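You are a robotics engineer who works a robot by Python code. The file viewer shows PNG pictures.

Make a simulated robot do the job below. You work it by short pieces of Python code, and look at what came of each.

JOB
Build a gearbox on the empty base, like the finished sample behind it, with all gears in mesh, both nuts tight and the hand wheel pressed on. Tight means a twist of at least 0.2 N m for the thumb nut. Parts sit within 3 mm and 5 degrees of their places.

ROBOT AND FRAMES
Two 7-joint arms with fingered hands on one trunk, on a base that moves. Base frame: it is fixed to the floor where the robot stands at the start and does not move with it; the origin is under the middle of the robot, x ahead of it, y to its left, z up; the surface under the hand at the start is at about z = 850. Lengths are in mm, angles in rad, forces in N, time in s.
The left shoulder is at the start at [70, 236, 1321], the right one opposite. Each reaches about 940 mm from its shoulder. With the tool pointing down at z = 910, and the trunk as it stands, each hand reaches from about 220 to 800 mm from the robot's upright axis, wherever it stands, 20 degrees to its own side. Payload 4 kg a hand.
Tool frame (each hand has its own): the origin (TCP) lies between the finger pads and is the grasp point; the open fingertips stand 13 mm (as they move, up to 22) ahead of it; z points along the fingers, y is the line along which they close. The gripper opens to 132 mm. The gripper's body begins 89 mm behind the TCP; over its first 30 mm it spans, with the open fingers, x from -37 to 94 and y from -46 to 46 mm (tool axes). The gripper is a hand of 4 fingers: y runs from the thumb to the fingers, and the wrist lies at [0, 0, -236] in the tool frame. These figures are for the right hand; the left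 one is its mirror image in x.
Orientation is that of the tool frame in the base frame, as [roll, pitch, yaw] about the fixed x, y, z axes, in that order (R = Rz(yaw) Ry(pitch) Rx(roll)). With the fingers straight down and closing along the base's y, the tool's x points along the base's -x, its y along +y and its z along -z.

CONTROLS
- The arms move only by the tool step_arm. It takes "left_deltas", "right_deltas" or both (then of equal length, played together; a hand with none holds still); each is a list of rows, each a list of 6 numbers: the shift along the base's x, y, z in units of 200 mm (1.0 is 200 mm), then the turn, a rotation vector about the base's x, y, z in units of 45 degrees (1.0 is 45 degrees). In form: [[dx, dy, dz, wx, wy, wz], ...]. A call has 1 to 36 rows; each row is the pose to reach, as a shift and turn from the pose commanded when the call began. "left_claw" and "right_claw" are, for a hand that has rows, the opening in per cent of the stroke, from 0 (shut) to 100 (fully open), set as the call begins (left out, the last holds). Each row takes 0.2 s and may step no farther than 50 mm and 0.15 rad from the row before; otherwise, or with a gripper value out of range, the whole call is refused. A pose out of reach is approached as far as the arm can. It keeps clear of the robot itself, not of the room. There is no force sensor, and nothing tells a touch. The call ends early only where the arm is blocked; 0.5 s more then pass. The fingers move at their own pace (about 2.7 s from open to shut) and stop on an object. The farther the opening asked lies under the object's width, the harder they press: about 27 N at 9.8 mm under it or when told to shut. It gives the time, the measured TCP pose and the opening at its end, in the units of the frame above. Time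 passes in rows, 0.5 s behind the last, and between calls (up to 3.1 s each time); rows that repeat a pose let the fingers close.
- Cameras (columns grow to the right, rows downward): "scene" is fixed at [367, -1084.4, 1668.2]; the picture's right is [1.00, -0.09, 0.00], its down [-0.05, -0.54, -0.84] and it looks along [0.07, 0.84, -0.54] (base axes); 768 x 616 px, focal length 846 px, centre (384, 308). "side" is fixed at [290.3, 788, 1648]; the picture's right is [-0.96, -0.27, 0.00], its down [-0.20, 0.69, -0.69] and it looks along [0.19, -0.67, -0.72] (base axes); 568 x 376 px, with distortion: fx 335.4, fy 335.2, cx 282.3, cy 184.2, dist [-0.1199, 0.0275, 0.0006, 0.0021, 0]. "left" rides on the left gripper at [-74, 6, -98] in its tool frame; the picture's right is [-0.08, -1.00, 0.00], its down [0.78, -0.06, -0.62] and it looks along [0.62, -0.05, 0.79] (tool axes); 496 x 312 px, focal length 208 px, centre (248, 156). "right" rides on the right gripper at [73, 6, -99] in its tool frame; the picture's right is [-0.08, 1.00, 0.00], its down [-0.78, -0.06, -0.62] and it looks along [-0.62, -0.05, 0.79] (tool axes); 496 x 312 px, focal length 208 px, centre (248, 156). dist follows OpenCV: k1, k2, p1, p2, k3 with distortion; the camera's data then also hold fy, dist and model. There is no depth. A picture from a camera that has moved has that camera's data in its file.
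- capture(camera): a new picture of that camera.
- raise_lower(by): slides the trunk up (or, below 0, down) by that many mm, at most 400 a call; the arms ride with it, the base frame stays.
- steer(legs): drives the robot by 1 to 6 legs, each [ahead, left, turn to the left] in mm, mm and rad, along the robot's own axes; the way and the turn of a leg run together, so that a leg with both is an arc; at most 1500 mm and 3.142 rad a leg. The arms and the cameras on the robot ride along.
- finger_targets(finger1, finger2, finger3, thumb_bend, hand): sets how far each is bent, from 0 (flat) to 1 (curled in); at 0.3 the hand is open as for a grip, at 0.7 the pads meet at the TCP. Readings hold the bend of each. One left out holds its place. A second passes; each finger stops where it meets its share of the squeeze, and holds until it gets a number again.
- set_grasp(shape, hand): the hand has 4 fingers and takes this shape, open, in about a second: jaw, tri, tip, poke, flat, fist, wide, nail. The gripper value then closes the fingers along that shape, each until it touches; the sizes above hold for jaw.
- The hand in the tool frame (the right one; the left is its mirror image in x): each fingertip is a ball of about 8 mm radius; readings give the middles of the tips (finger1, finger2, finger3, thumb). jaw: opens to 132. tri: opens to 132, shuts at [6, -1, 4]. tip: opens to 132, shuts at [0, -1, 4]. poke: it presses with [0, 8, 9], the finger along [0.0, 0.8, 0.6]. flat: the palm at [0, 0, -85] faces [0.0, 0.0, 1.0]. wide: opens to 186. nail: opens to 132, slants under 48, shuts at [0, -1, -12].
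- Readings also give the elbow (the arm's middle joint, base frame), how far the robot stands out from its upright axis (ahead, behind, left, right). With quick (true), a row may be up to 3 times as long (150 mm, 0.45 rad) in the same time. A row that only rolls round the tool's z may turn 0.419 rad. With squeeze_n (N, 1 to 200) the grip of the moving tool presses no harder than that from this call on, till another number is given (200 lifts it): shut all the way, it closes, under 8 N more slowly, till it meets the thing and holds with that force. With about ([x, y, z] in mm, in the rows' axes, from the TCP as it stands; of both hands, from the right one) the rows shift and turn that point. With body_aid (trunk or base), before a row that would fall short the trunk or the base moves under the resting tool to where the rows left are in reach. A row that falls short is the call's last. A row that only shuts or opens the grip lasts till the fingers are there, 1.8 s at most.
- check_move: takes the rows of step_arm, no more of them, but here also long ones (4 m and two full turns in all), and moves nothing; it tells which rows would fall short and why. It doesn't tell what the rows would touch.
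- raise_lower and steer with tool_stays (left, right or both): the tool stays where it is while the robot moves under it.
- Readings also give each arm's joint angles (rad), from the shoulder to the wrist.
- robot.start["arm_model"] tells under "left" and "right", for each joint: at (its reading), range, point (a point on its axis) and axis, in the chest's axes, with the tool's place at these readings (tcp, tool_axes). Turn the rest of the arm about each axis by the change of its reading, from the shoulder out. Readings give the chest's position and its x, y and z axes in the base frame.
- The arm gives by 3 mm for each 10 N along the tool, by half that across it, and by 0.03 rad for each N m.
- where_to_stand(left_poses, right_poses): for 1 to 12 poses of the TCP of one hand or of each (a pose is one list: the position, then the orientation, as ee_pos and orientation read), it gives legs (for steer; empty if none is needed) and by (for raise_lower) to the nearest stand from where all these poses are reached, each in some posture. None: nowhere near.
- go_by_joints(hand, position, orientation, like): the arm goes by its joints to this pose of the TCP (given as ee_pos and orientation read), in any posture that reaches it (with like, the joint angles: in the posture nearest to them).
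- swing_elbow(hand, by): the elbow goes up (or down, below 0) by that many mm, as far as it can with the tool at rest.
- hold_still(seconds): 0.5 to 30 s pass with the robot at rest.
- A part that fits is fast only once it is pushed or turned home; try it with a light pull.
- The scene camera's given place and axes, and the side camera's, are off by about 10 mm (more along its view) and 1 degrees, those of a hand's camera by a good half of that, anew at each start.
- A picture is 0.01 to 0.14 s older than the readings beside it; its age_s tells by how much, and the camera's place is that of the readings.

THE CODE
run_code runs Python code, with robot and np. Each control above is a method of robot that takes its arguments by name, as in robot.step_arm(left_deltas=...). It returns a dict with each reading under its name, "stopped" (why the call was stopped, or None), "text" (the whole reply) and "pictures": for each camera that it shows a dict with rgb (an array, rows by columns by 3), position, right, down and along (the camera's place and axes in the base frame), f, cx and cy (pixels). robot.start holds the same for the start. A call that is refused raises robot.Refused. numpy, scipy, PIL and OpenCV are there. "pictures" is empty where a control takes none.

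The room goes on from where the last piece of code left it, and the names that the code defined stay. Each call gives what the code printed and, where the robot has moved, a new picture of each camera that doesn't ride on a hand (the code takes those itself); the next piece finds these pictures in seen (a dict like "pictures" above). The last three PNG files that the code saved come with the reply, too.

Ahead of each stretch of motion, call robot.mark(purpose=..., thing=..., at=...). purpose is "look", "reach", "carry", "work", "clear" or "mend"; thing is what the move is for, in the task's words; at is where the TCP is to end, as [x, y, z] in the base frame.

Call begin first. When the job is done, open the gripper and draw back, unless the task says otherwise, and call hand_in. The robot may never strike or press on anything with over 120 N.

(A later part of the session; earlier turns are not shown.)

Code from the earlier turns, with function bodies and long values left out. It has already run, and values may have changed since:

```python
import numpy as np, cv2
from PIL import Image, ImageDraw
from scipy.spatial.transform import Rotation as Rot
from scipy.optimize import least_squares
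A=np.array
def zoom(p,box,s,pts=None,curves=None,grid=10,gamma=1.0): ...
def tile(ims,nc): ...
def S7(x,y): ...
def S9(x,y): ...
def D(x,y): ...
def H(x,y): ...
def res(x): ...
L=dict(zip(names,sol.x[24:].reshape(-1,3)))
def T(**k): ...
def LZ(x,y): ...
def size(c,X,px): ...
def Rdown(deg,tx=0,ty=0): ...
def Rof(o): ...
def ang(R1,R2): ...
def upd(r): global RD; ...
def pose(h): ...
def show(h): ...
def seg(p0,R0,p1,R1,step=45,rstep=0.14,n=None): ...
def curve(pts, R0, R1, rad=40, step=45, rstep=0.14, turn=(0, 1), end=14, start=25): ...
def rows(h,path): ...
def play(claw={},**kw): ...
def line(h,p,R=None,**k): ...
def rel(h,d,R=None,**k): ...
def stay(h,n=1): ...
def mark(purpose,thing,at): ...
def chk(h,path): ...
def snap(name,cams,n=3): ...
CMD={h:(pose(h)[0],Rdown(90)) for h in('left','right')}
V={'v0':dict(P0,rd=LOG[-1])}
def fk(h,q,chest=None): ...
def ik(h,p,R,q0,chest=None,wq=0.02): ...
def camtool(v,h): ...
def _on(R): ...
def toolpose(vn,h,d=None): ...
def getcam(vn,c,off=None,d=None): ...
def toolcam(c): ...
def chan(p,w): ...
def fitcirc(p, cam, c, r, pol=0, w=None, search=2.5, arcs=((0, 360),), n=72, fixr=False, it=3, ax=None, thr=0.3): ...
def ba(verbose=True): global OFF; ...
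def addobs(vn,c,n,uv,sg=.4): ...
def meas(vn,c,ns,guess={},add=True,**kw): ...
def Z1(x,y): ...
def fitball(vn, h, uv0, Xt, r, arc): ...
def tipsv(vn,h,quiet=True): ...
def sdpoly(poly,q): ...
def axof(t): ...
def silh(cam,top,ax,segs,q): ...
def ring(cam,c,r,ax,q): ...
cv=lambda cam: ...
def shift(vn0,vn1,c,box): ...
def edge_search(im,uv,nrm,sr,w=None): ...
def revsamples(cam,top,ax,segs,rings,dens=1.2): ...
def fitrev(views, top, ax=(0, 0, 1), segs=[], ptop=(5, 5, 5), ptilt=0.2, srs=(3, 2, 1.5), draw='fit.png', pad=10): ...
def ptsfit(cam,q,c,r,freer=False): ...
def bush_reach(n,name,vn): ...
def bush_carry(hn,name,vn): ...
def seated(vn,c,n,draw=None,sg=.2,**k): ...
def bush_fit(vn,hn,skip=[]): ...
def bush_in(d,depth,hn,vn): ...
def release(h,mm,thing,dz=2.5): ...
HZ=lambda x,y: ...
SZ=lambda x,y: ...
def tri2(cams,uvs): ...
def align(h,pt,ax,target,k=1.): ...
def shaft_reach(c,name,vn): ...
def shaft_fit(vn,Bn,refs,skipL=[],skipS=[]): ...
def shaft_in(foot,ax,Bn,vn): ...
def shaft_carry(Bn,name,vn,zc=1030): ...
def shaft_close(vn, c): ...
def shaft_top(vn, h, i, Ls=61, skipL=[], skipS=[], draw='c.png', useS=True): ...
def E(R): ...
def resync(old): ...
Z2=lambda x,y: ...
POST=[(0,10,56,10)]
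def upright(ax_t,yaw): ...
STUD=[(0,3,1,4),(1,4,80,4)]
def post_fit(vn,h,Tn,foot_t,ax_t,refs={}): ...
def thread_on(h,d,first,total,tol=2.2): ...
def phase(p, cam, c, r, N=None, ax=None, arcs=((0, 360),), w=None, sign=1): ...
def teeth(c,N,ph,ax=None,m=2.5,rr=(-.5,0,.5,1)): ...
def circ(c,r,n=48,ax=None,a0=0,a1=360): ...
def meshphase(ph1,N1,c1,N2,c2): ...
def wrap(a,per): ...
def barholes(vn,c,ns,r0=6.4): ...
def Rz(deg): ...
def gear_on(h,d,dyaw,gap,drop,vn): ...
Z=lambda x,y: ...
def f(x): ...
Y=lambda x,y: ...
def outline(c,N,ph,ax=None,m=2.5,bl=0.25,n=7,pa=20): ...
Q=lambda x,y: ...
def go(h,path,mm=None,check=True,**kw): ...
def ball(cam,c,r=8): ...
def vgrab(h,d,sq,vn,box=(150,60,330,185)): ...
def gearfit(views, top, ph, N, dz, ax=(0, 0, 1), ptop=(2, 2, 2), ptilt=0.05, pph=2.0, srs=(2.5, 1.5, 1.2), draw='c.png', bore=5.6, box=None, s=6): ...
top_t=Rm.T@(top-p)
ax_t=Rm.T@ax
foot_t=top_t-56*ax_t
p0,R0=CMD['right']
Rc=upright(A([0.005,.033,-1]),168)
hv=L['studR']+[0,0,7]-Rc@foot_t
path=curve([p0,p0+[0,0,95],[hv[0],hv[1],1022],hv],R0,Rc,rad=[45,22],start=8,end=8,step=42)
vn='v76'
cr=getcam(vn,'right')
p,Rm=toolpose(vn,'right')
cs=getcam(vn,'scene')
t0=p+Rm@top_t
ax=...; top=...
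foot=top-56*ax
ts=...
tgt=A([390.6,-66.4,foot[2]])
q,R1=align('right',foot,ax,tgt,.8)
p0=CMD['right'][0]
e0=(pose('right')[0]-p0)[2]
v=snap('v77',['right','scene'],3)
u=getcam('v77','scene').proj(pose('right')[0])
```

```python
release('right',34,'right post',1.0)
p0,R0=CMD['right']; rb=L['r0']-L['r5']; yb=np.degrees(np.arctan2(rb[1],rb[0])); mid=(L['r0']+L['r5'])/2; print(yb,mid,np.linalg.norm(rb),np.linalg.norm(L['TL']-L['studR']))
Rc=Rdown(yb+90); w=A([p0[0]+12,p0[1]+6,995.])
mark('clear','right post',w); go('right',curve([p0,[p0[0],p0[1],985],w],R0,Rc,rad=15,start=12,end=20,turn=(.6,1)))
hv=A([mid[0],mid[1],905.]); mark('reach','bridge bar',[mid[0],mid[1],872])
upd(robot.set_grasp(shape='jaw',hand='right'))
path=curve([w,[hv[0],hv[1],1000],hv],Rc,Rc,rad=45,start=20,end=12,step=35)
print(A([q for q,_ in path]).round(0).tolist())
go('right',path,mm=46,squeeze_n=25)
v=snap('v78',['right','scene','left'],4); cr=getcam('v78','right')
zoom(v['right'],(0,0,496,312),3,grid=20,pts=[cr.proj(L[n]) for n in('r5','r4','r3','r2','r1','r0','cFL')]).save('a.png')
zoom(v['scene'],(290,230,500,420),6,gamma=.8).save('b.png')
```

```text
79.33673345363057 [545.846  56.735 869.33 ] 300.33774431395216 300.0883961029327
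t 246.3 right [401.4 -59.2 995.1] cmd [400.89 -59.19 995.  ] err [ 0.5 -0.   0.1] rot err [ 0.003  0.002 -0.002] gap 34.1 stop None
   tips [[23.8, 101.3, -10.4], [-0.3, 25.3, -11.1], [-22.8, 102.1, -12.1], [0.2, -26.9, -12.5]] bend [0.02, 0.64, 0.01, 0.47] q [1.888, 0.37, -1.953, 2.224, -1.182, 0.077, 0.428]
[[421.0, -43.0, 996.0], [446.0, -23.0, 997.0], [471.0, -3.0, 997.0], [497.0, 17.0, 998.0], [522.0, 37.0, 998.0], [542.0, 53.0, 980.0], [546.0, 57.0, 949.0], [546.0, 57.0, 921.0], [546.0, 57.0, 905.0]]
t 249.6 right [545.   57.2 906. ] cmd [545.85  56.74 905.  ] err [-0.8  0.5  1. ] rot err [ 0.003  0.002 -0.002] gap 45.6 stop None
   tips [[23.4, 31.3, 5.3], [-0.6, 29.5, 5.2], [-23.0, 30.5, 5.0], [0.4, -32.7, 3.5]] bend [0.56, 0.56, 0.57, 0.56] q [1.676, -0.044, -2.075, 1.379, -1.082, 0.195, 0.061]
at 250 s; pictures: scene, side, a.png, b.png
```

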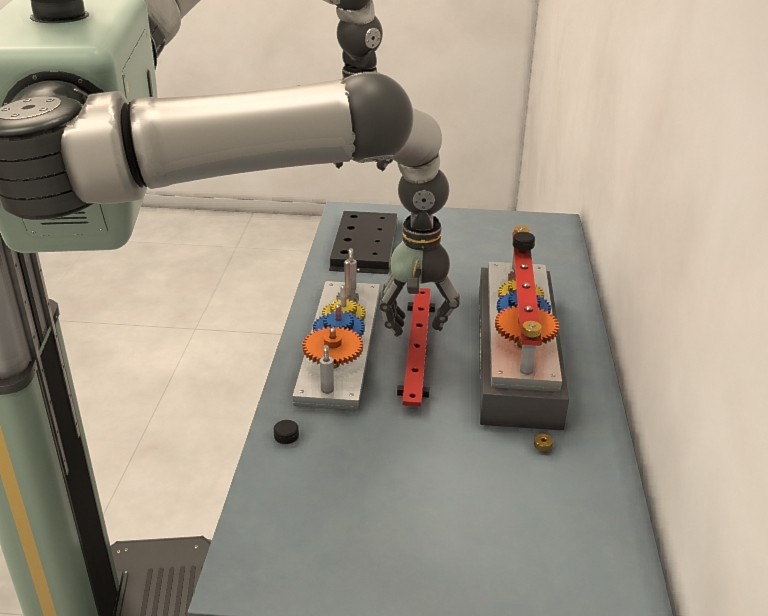

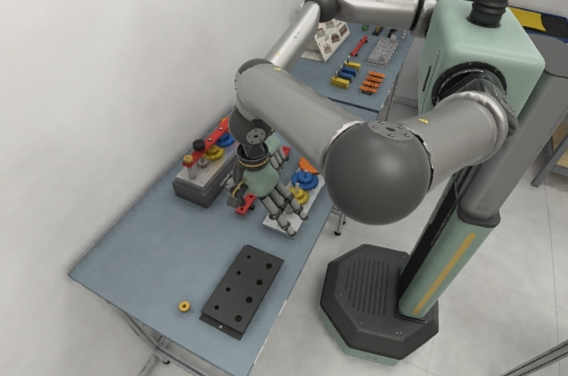

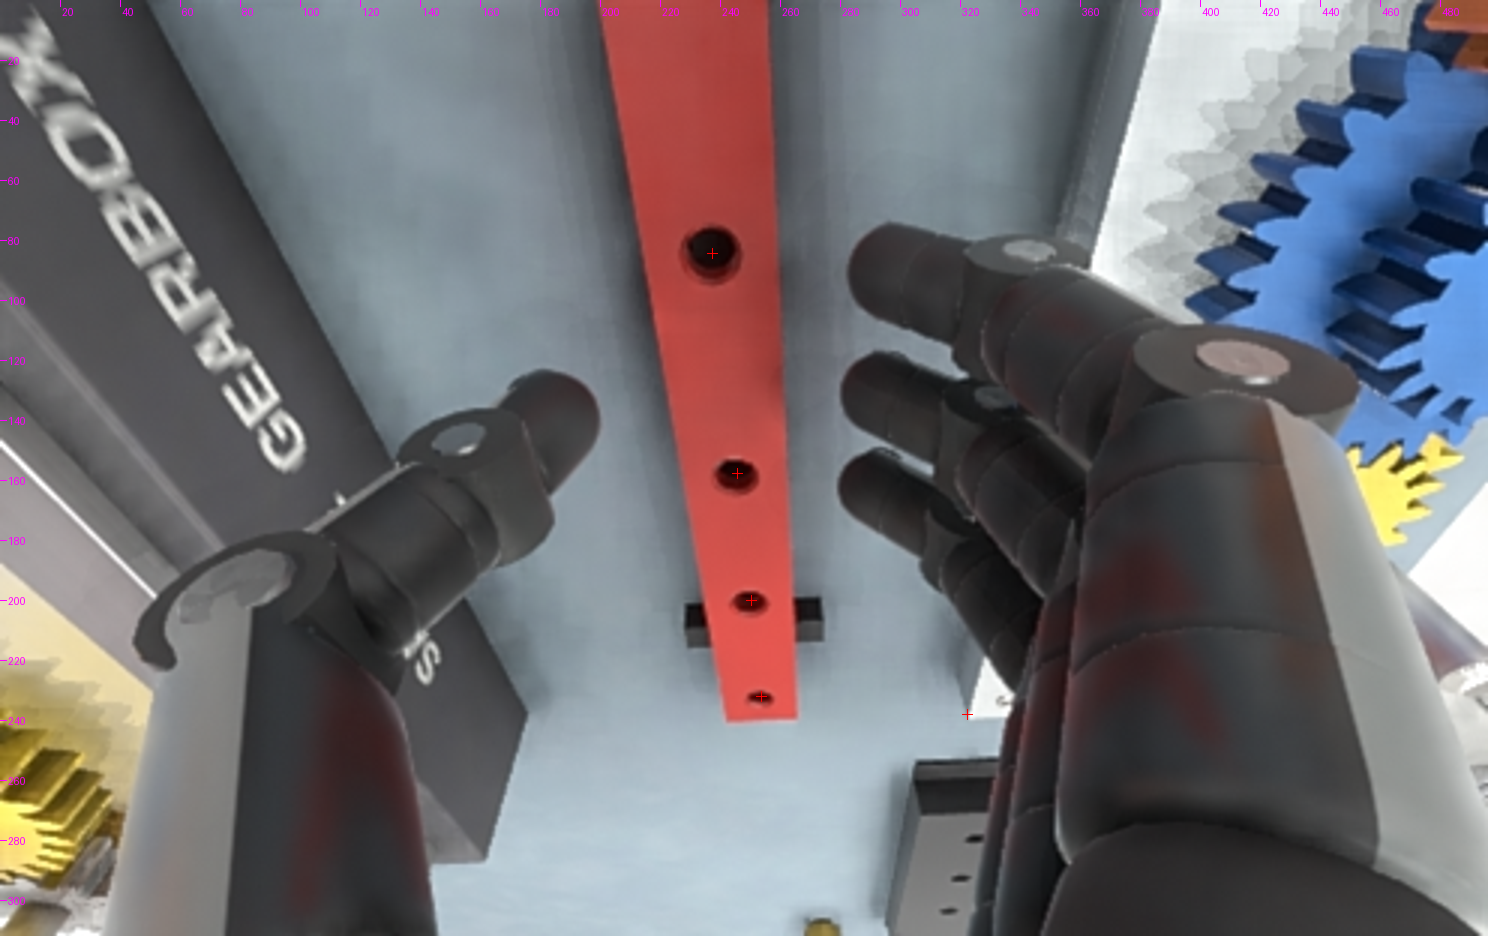

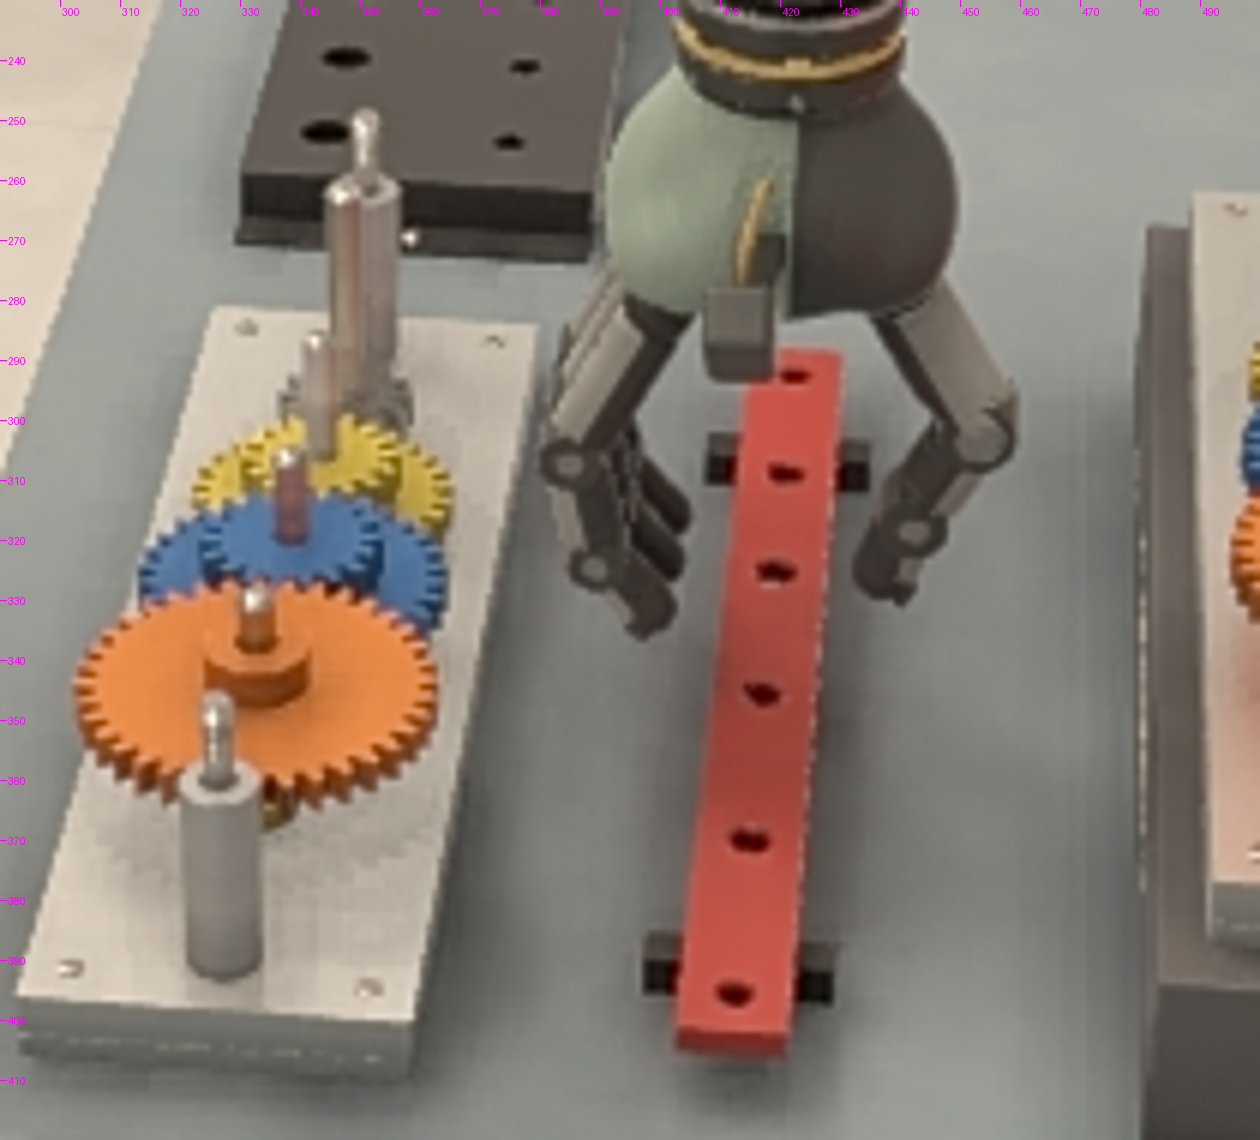

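```python
vn='v78'; v=V[vn]
barholes(vn,'right',['r3','r2'])
for n,uv in dict(r1=H(750,602),r0=H(760,698),cFL=H(967,718)).items(): addobs(vn,'right',n,uv,.35)
sd=ba(); p,Rm=toolpose(vn,'right'); mid=(L['r0']+L['r5'])/2
print('in tool',[(Rm.T@(L[n]-p)).round(1) for n in('r0','r3','r5')])
cr=getcam(vn,'right'); print('width',np.linalg.norm(cr.onz(H(638,205),mid[2])-cr.onz(H(778,205),mid[2])),'end',np.linalg.norm(cr.onz(H(762,721),mid[2])-L['r0']))
d=(mid-[0,0,4.5]-p)-Rm@A([0,-1.1,4.3]); print(d)
vgrab('right',d,25,'v79',box=(150,60,330,200))
```

```text
r3 [237.7  85.7] 6.19 0.09 [0.1  0.84 0.  ]
r2 [242.  159.3] 8.87 0.19 [3.31 0.63 0.  ]
scene [ 3.43 -0.6  -6.49] [-0.     0.013 -0.004] sd [1.6 1.3 1.4]
side [-3.54 -2.48  9.06] [-0.007  0.011  0.005] sd [2.3 2.7 1.6]
left [ 4.04  7.07 -6.29] [-0.005 -0.001  0.009] sd [0.4 0.4 0.5]
right [3.43 6.48 8.2 ] [0.002 0.003 0.002] sd [0.4 0.4 0.4]
('v78', 'right') rms 0.31 bad [] d [-0.21 -0.52 -0.31] [-0.4 -0.1  1. ]
in tool [array([-150.4,   -1. ,   36.8]), array([17.6, -1.1, 36.2]), array([150. ,  -1.3,  35.9])]
width 28.225311354130536 end 16.206016178444163
[ -0.013   0.28  -36.54 ]
t 250.7 right [545.9  57.5 867.9] cmd [545.83  57.02 868.46] err [ 0.1  0.5 -0.6] rot err [ 0.002  0.002 -0.002] gap 46.4 stop None
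   tips [[23.1, 30.7, 4.7], [1.4, 31.3, 4.7], [-22.8, 31.1, 5.3], [0.4, -32.7, 3.5]] bend [0.56, 0.56, 0.56, 0.56] q [1.607, -0.068, -2.112, 1.314, -1.044, 0.166, 0.033]
t 252.2 right [546.2  57.4 867.7] cmd [545.83  57.02 868.46] err [ 0.4  0.4 -0.8] rot err [ 0.003  0.002 -0.002] gap 24.3 stop None
   tips [[22.8, 19.4, 4.4], [0.0, 18.8, 5.4], [-23.2, 19.7, 5.0], [-0.1, -20.3, 2.7]] bend [0.63, 0.63, 0.63, 0.62] q [1.607, -0.066, -2.112, 1.314, -1.044, 0.164, 0.033]
at 252 s; pictures: scene, side, a.png, b.png
```

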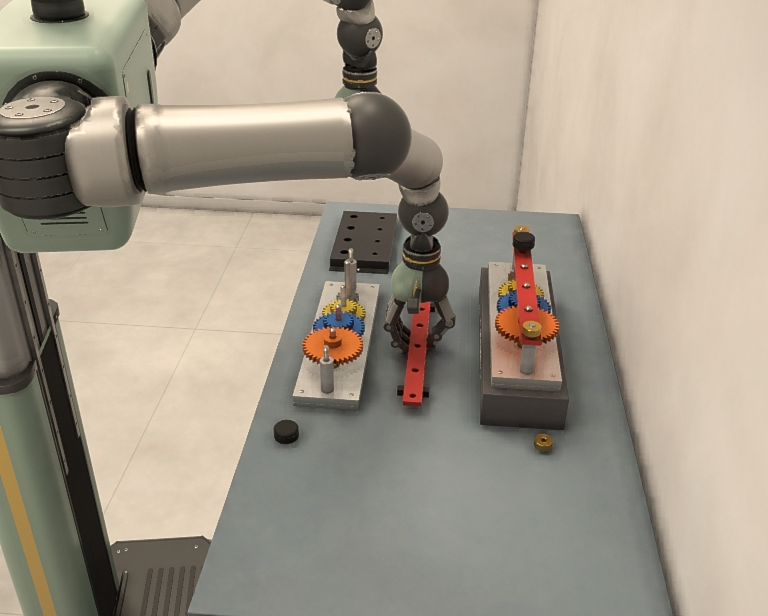

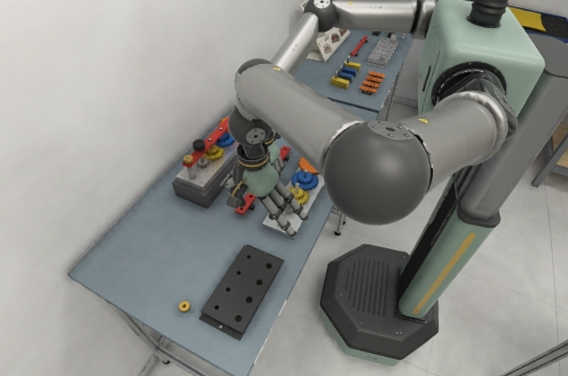

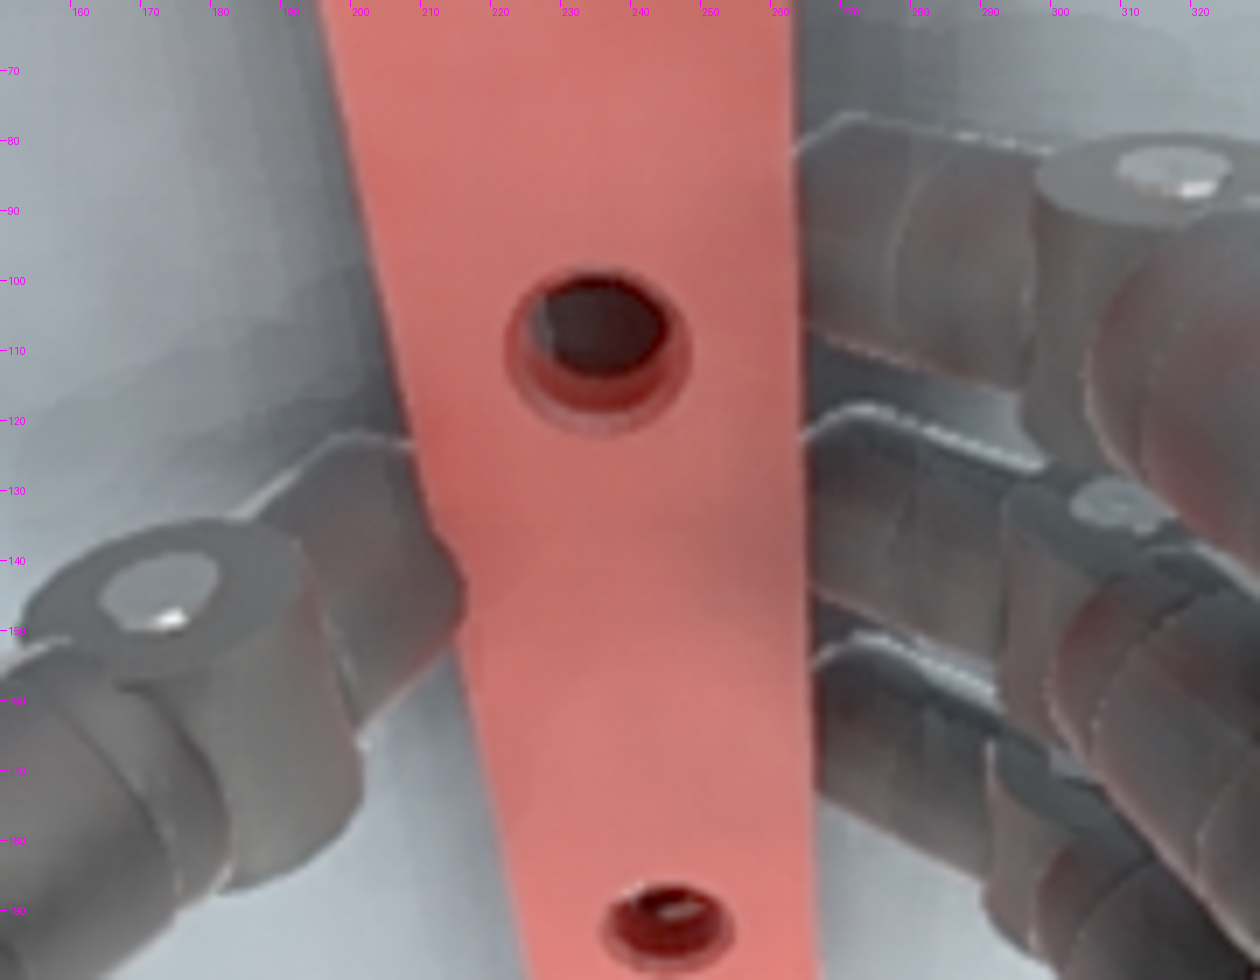

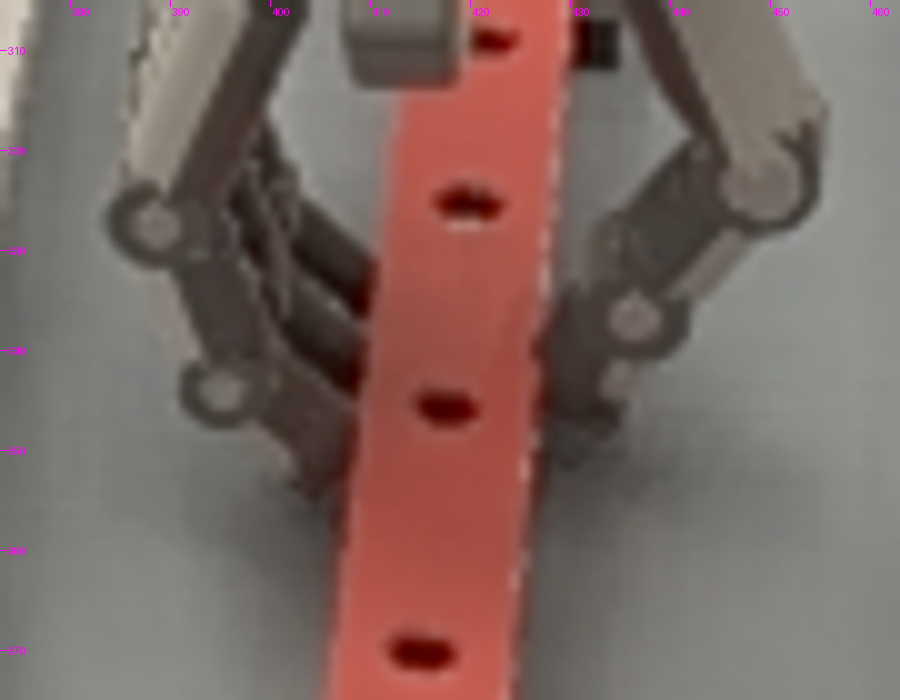

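```python
ub=(L['r0']-L['r5']); ub/=np.linalg.norm(ub); SB={n:float((L[n]-mid)@ub) for n in('r0','r1','r2','r3','r4','r5')}; print(SB)
ug=(L['TL']-L['studR']); ug[2]=0; ug/=np.linalg.norm(ug); gm_=(L['TL']+L['studR'])/2
print({n:(round(float((L[n]-gm_)@ug),2),round(float(np.cross(ug,L[n]-gm_)[2]),2)) for n in('TL','B1','B2','B3','B4','studR','T1','T2','T3','T4')})
def barR(yaw,pitch,roll): return Rot.from_euler('ZYX',[np.radians(yaw),pitch,roll]).as_matrix()
def barfit(views,c0,e0,prior=(3,3,3,2,.05,.1),srs=(3,2,1.3),draw='c.png'):
    # bar frame: x along (r5 to r0), z up, origin in the middle of the top face
    x0=np.r_[c0,e0]; x=x0.copy(); W=14.; E=166.
    def model(v):
        P=[];T=[]
        for n in v.get('holes',[]):
            r=(5.3 if n in('r0','r5') else 6.3)+v.get('dr',0); a=np.radians(np.arange(0,360,12)); P.append(np.c_[SB[n]+r*np.cos(a),r*np.sin(a),0*a]); T.append(np.c_[-np.sin(a),np.cos(a),0*a])
        for sg,z,s0,s1 in v.get('edges',[]):
            s=np.linspace(s0,s1,int(abs(s1-s0)/3)+2); P.append(np.c_[s,0*s+sg*W,0*s+z]); T.append(np.c_[0*s+1,0*s,0*s])
        for sg,z in v.get('ends',[]):
            s=np.linspace(-11,11,10); P.append(np.c_[0*s+sg*E,s,0*s+z]); T.append(np.c_[0*s,0*s+1,0*s])
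        return np.concatenate(P),np.concatenate(T)
    Wd=lambda x,P:x[:3]+P@barR(*x[3:]).T
    for sr in srs:
        M=[]
        for v in views:
            P,T=model(v); im=v['p']['f32']; q=v['cam'].proj(Wd(x,P)); tg=v['cam'].proj(Wd(x,P+T*.1))-q; nn=np.c_[tg[:,1],-tg[:,0]]; nn/=np.linalg.norm(nn,axis=1,keepdims=True)
            e,ok,gm=edge_search(im,q,nn,sr*v.get('k',1),v.get('w')); ok&=(q[:,0]>2)&(q[:,1]>2)&(q[:,0]<im.shape[1]-2)&(q[:,1]<im.shape[0]-2)
            for b in v.get('skip',[]): ok&=~((q[:,0]>b[0])&(q[:,1]>b[1])&(q[:,0]<b[2])&(q[:,1]<b[3]))
            M.append((v,P[ok],e[ok],nn[ok]))
        def f(x): return np.concatenate([((v['cam'].proj(Wd(x,P))-e)*nn).sum(1)/.4 for v,P,e,nn in M])
        def fp(x): return np.concatenate([np.zeros(0)]+[(v['cam'].proj(Wd(x,A([SB[n],0,z])))-uv)/sg for v in views for n,uv,z,sg in v.get('pts',[])])
        def g(x):
            r=f(x); return np.r_[np.sign(r)*np.sqrt(np.log1p(r*r))*.7,fp(x),(x-x0)/A(prior)]
        so=least_squares(g,x,x_scale=[1,1,1,.3,.01,.05]); x=so.x
    sd=np.sqrt(np.diag(np.linalg.inv(so.jac.T@so.jac))); ims=[]
    if draw:
        for v,P,e,nn in M:
            U=v['cam'].proj(Wd(x,model(v)[0])); hh,ww=v['p']['f32'].shape[:2]; U=U[(U[:,0]>0)&(U[:,1]>0)&(U[:,0]<ww)&(U[:,1]<hh)]; lo=np.maximum(U.min(0)-12,0); hi=np.minimum(U.max(0)+12,[ww,hh]); s=min(520/(hi[0]-lo[0]),1150/(hi[1]-lo[1])); box=[int(round(t)) for t in(*lo,*hi)]
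            im=zoom(v['p'],box,s,curves=[U],gamma=.8); d=ImageDraw.Draw(im)
            for X,Y in (e-box[:2])*s: d.ellipse([X-1,Y-1,X+1,Y+1],fill=(0,0,255))
            ims.append(im)
        tile(ims,len(ims)).save(draw)
    print('bar',x[:3].round(2),'yaw',x[3].round(2),'pitch,roll',x[4:].round(4),'sd',sd.round(3),'mad',(np.median(np.abs(f(x)))*.4).round(2),'pts',(fp(x)).round(1))
    return x
vn='v79'; v=V[vn]; cr=getcam(vn,'right'); cs=getcam(vn,'scene'); p,Rm=toolpose(vn,'right')
zoom(v['right'],(0,0,496,312),3,grid=20).save('a.png')
xb=barfit([dict(p=v['right'],cam=cr,holes=['r3','r2','r1','r0'],edges=[(1,0,-60,160),(-1,0,-60,-12),(-1,0,15,160)],ends=[(1,0)]),
 dict(p=v['scene'],cam=cs,k=.6,holes=['r5','r4','r3','r2'],dr=-.7,edges=[(1,0,-160,60),(-1,0,-160,90)],ends=[(-1,0)])],mid,[yb,0,0])
Rb=barR(*xb[3:]); print('in tool',Rm.T@(xb[:3]-p),(Rm.T@Rb).round(3))
```

```text
{'r0': 150.1707176353034, 'r1': 94.8751742852255, 'r2': 42.15681775811615, 'r3': -17.827232915448505, 'r4': -85.27850723721832, 'r5': -150.1707176353034}
{'TL': (150.03, 0.0), 'B1': (95.41, -0.21), 'B2': (42.66, -0.22), 'B3': (-17.18, -0.38), 'B4': (-84.96, -0.26), 'studR': (-150.03, 0.0), 'T1': (95.64, 0.07), 'T2': (43.02, -0.26), 'T3': (-16.63, -0.87), 'T4': (-84.17, -0.86)}
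bar [546.86  56.84 869.14] yaw 79.1 pitch,roll [ 0.002 -0.018] sd [0.043 0.13  0.133 0.024 0.001 0.014] mad 0.14 pts []
in tool [ 0.422 -0.753 -1.442] [[-1.    -0.002 -0.005]
 [-0.002  1.     0.021]
 [ 0.005  0.021 -1.   ]]
at 252 s; pictures: a.png, c.png
```

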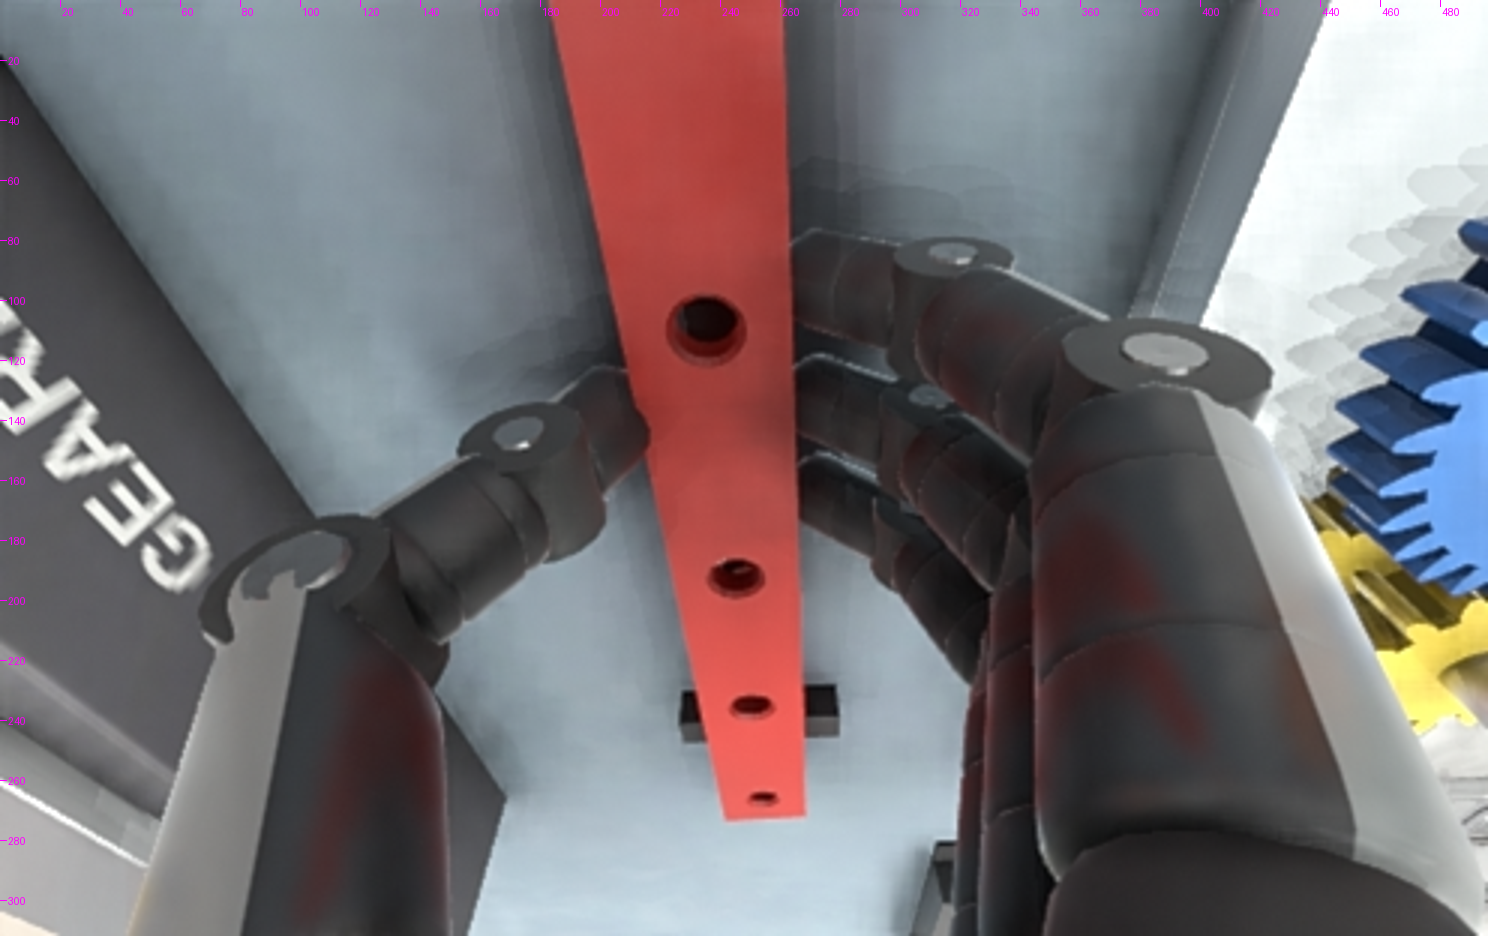

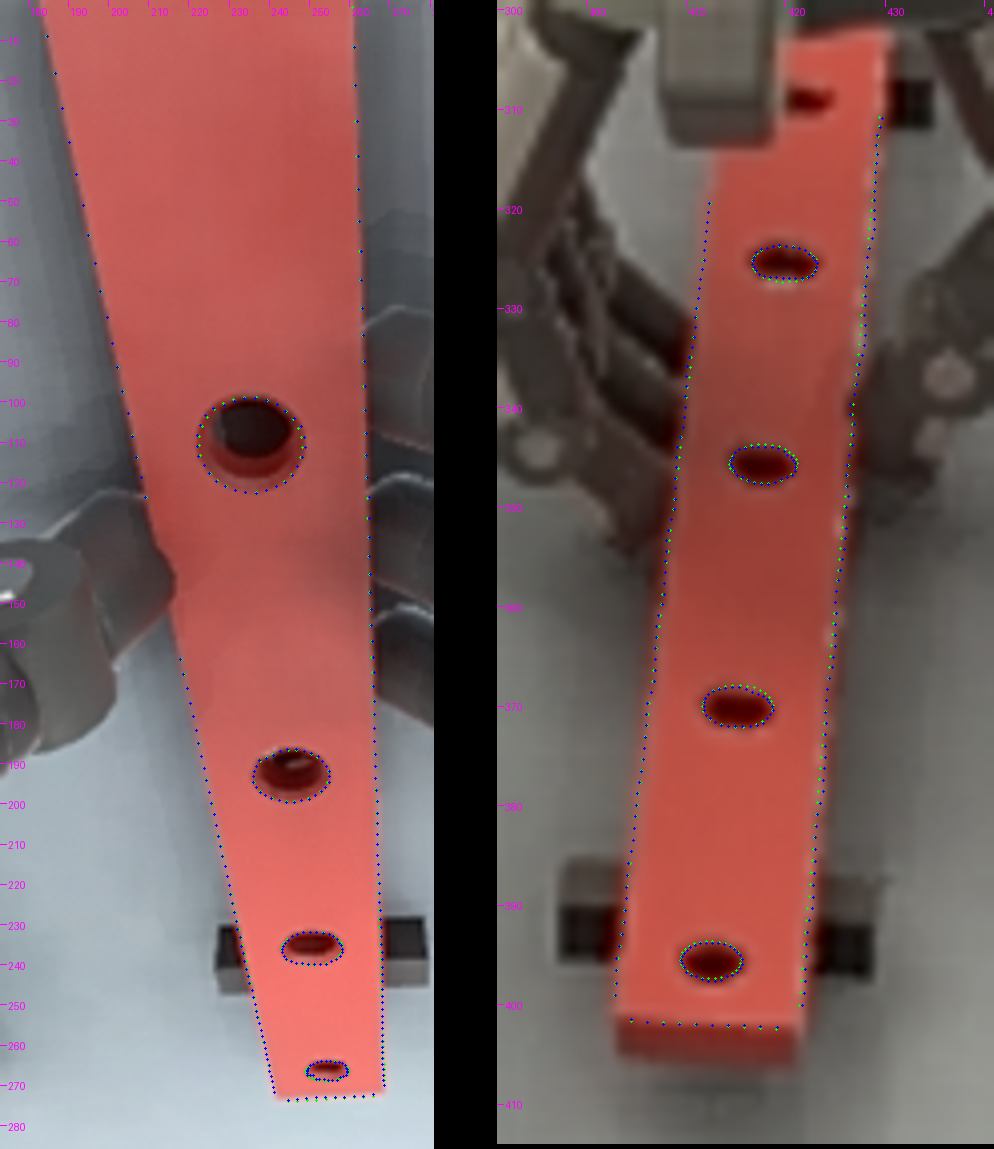

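```python
cb_t=Rm.T@(xb[:3]-p); Rb_t=Rm.T@Rb
p0,R0=CMD['right']; mark('carry','bridge bar',[gm_[0],gm_[1],932.5])
go('right',[(p0+[0,0,z],R0) for z in(5,13,24,38)])
def barnow(vn,cams=('right','scene'),draw='c.png',extraL={},extraS={},extraR={},prior=(3,3,3,2,.05,.1)):
    v=V[vn]; p,Rm=toolpose(vn,'right'); e=Rot.from_matrix(Rm@Rb_t).as_euler('ZYX'); vs=[]
    if 'right' in cams: vs.append({**dict(p=v['right'],cam=getcam(vn,'right'),holes=['r3','r2','r1','r0'],edges=[(1,0,-60,160),(-1,0,-60,-12),(-1,0,15,160)],ends=[(1,0)]),**extraR})
    if 'scene' in cams: vs.append({**dict(p=v['scene'],cam=getcam(vn,'scene'),k=.6,holes=['r5','r4','r3','r2'],dr=-.7,edges=[(1,0,-160,60),(-1,0,-160,60)],ends=[(-1,0)]),**extraS})
    if 'left' in cams: vs.append({**dict(p=v['left'],cam=getcam(vn,'left'),k=.7,holes=['r0','r1','r2'],dr=-.4,edges=[(1,0,40,160),(-1,0,40,160)]),**extraL})
    x=barfit(vs,p+Rm@cb_t,[np.degrees(e[0]),e[1],e[2]],draw=draw,prior=prior); print('in tool',(Rm.T@(x[:3]-p)).round(2),Rot.from_matrix((Rm@Rb_t).T@barR(*x[3:])).as_rotvec().round(4)); return x
v=snap('v80',['right','scene'],3); xb=barnow('v80')
```

```text
t 253.6 right [547.   56.9 905.7] cmd [545.83  57.02 906.46] err [ 1.2 -0.1 -0.8] rot err [ 0.003  0.    -0.002] gap 24.7 stop None
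   tips [[22.8, 19.4, 4.4], [0.0, 18.8, 5.4], [-23.2, 19.7, 5.0], [-0.1, -20.3, 2.7]] bend [0.64, 0.63, 0.64, 0.62] q [1.698, -0.049, -2.089, 1.388, -1.068, 0.215, 0.075]
bar [547.18  56.03 907.94] yaw 78.94 pitch,roll [ 0.005 -0.034] sd [0.047 0.126 0.129 0.025 0.001 0.014] mad 0.18 pts []
in tool [ 0.81 -0.33 -2.24] [-0.014  0.003 -0.003]
at 254 s; pictures: scene, side, c.png
```

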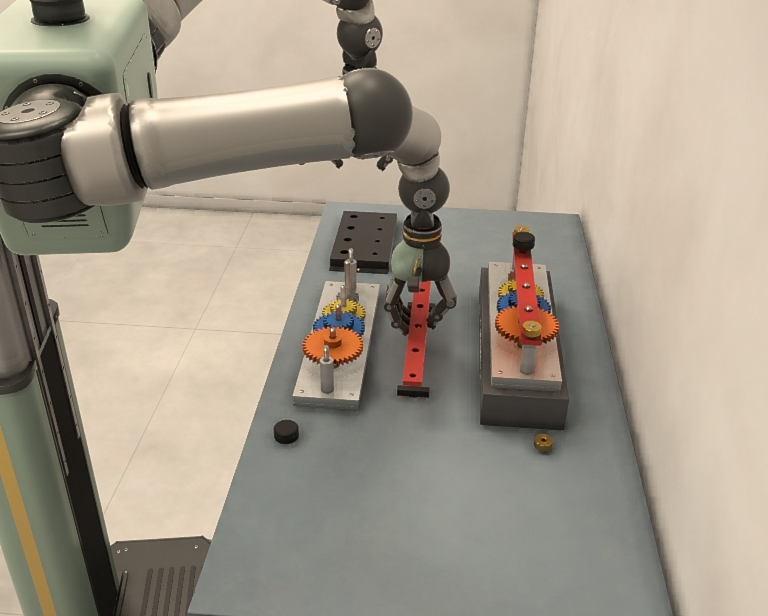

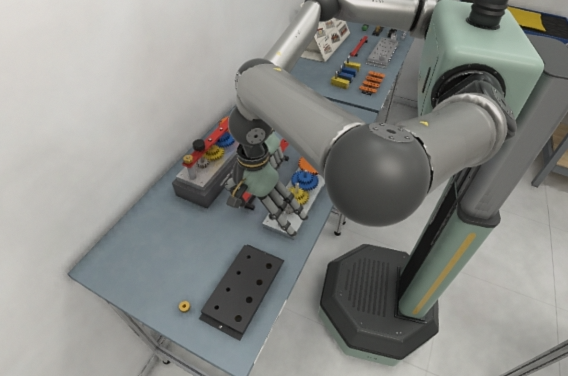

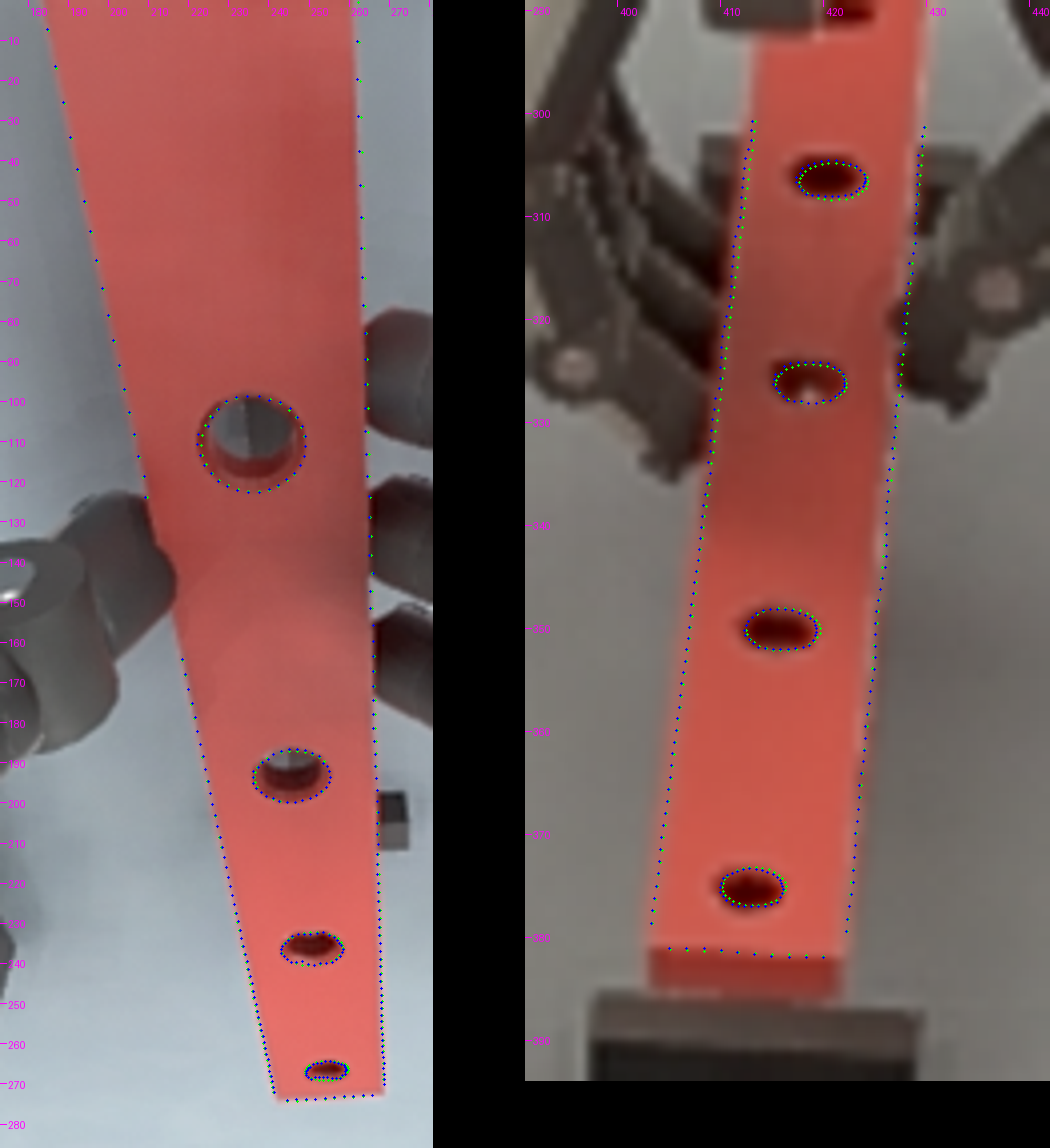

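```python
yg=np.degrees(np.arctan2(ug[1],ug[0])); print(yg,gm_)
p0,R0=CMD['right']; Rc=Rz(yg-79.05)@R0; hv=A([gm_[0],gm_[1],972.3])-Rc@cb_t+[-.4,-.2,.5]
path=curve([p0,[p0[0],p0[1],988],[hv[0],hv[1],988],hv],R0,Rc,rad=[35,12],start=14,end=7,step=35)
print(A([q for q,_ in path]).round(0).tolist())
go('right',path)
v=snap('v81',['right','scene','left'],5); cr=getcam('v81','right'); cl=getcam('v81','left')
zoom(v['right'],(0,0,496,312),3,grid=20,pts=[cr.proj(L[n]) for n in('T1','T2','T3','TL','cFL','cNL')]).save('a.png')
zoom(v['scene'],(280,220,420,420),6,gamma=.8).save('b.png')
zoom(v['left'],(170,90,340,290),6,grid=20,pts=[cl.proj(L[n]) for n in('T1','TL','cFL','cNL','cNR','cFR','studR')]).save('c.png')
```

```text
79.3904698799387 [417.978  80.489 949.984]
[[546.0, 57.0, 926.0], [546.0, 57.0, 958.0], [529.0, 60.0, 985.0], [497.0, 66.0, 988.0], [464.0, 72.0, 988.0], [433.0, 78.0, 988.0], [418.0, 81.0, 981.0], [417.0, 81.0, 971.0]]
t 255.6 right [418.   80.4 973.1] cmd [416.91  80.84 971.36] err [ 1.1 -0.4  1.7] rot err [0.001 0.    0.001] gap 24.7 stop None
   tips [[22.8, 19.4, 4.4], [0.0, 18.8, 5.4], [-23.2, 19.7, 5.0], [-0.1, -20.3, 2.7]] bend [0.64, 0.63, 0.64, 0.62] q [1.794, -0.028, -1.901, 1.84, -1.189, 0.126, 0.463]
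at 256 s; pictures: scene, side, a.png, b.png, c.png
```

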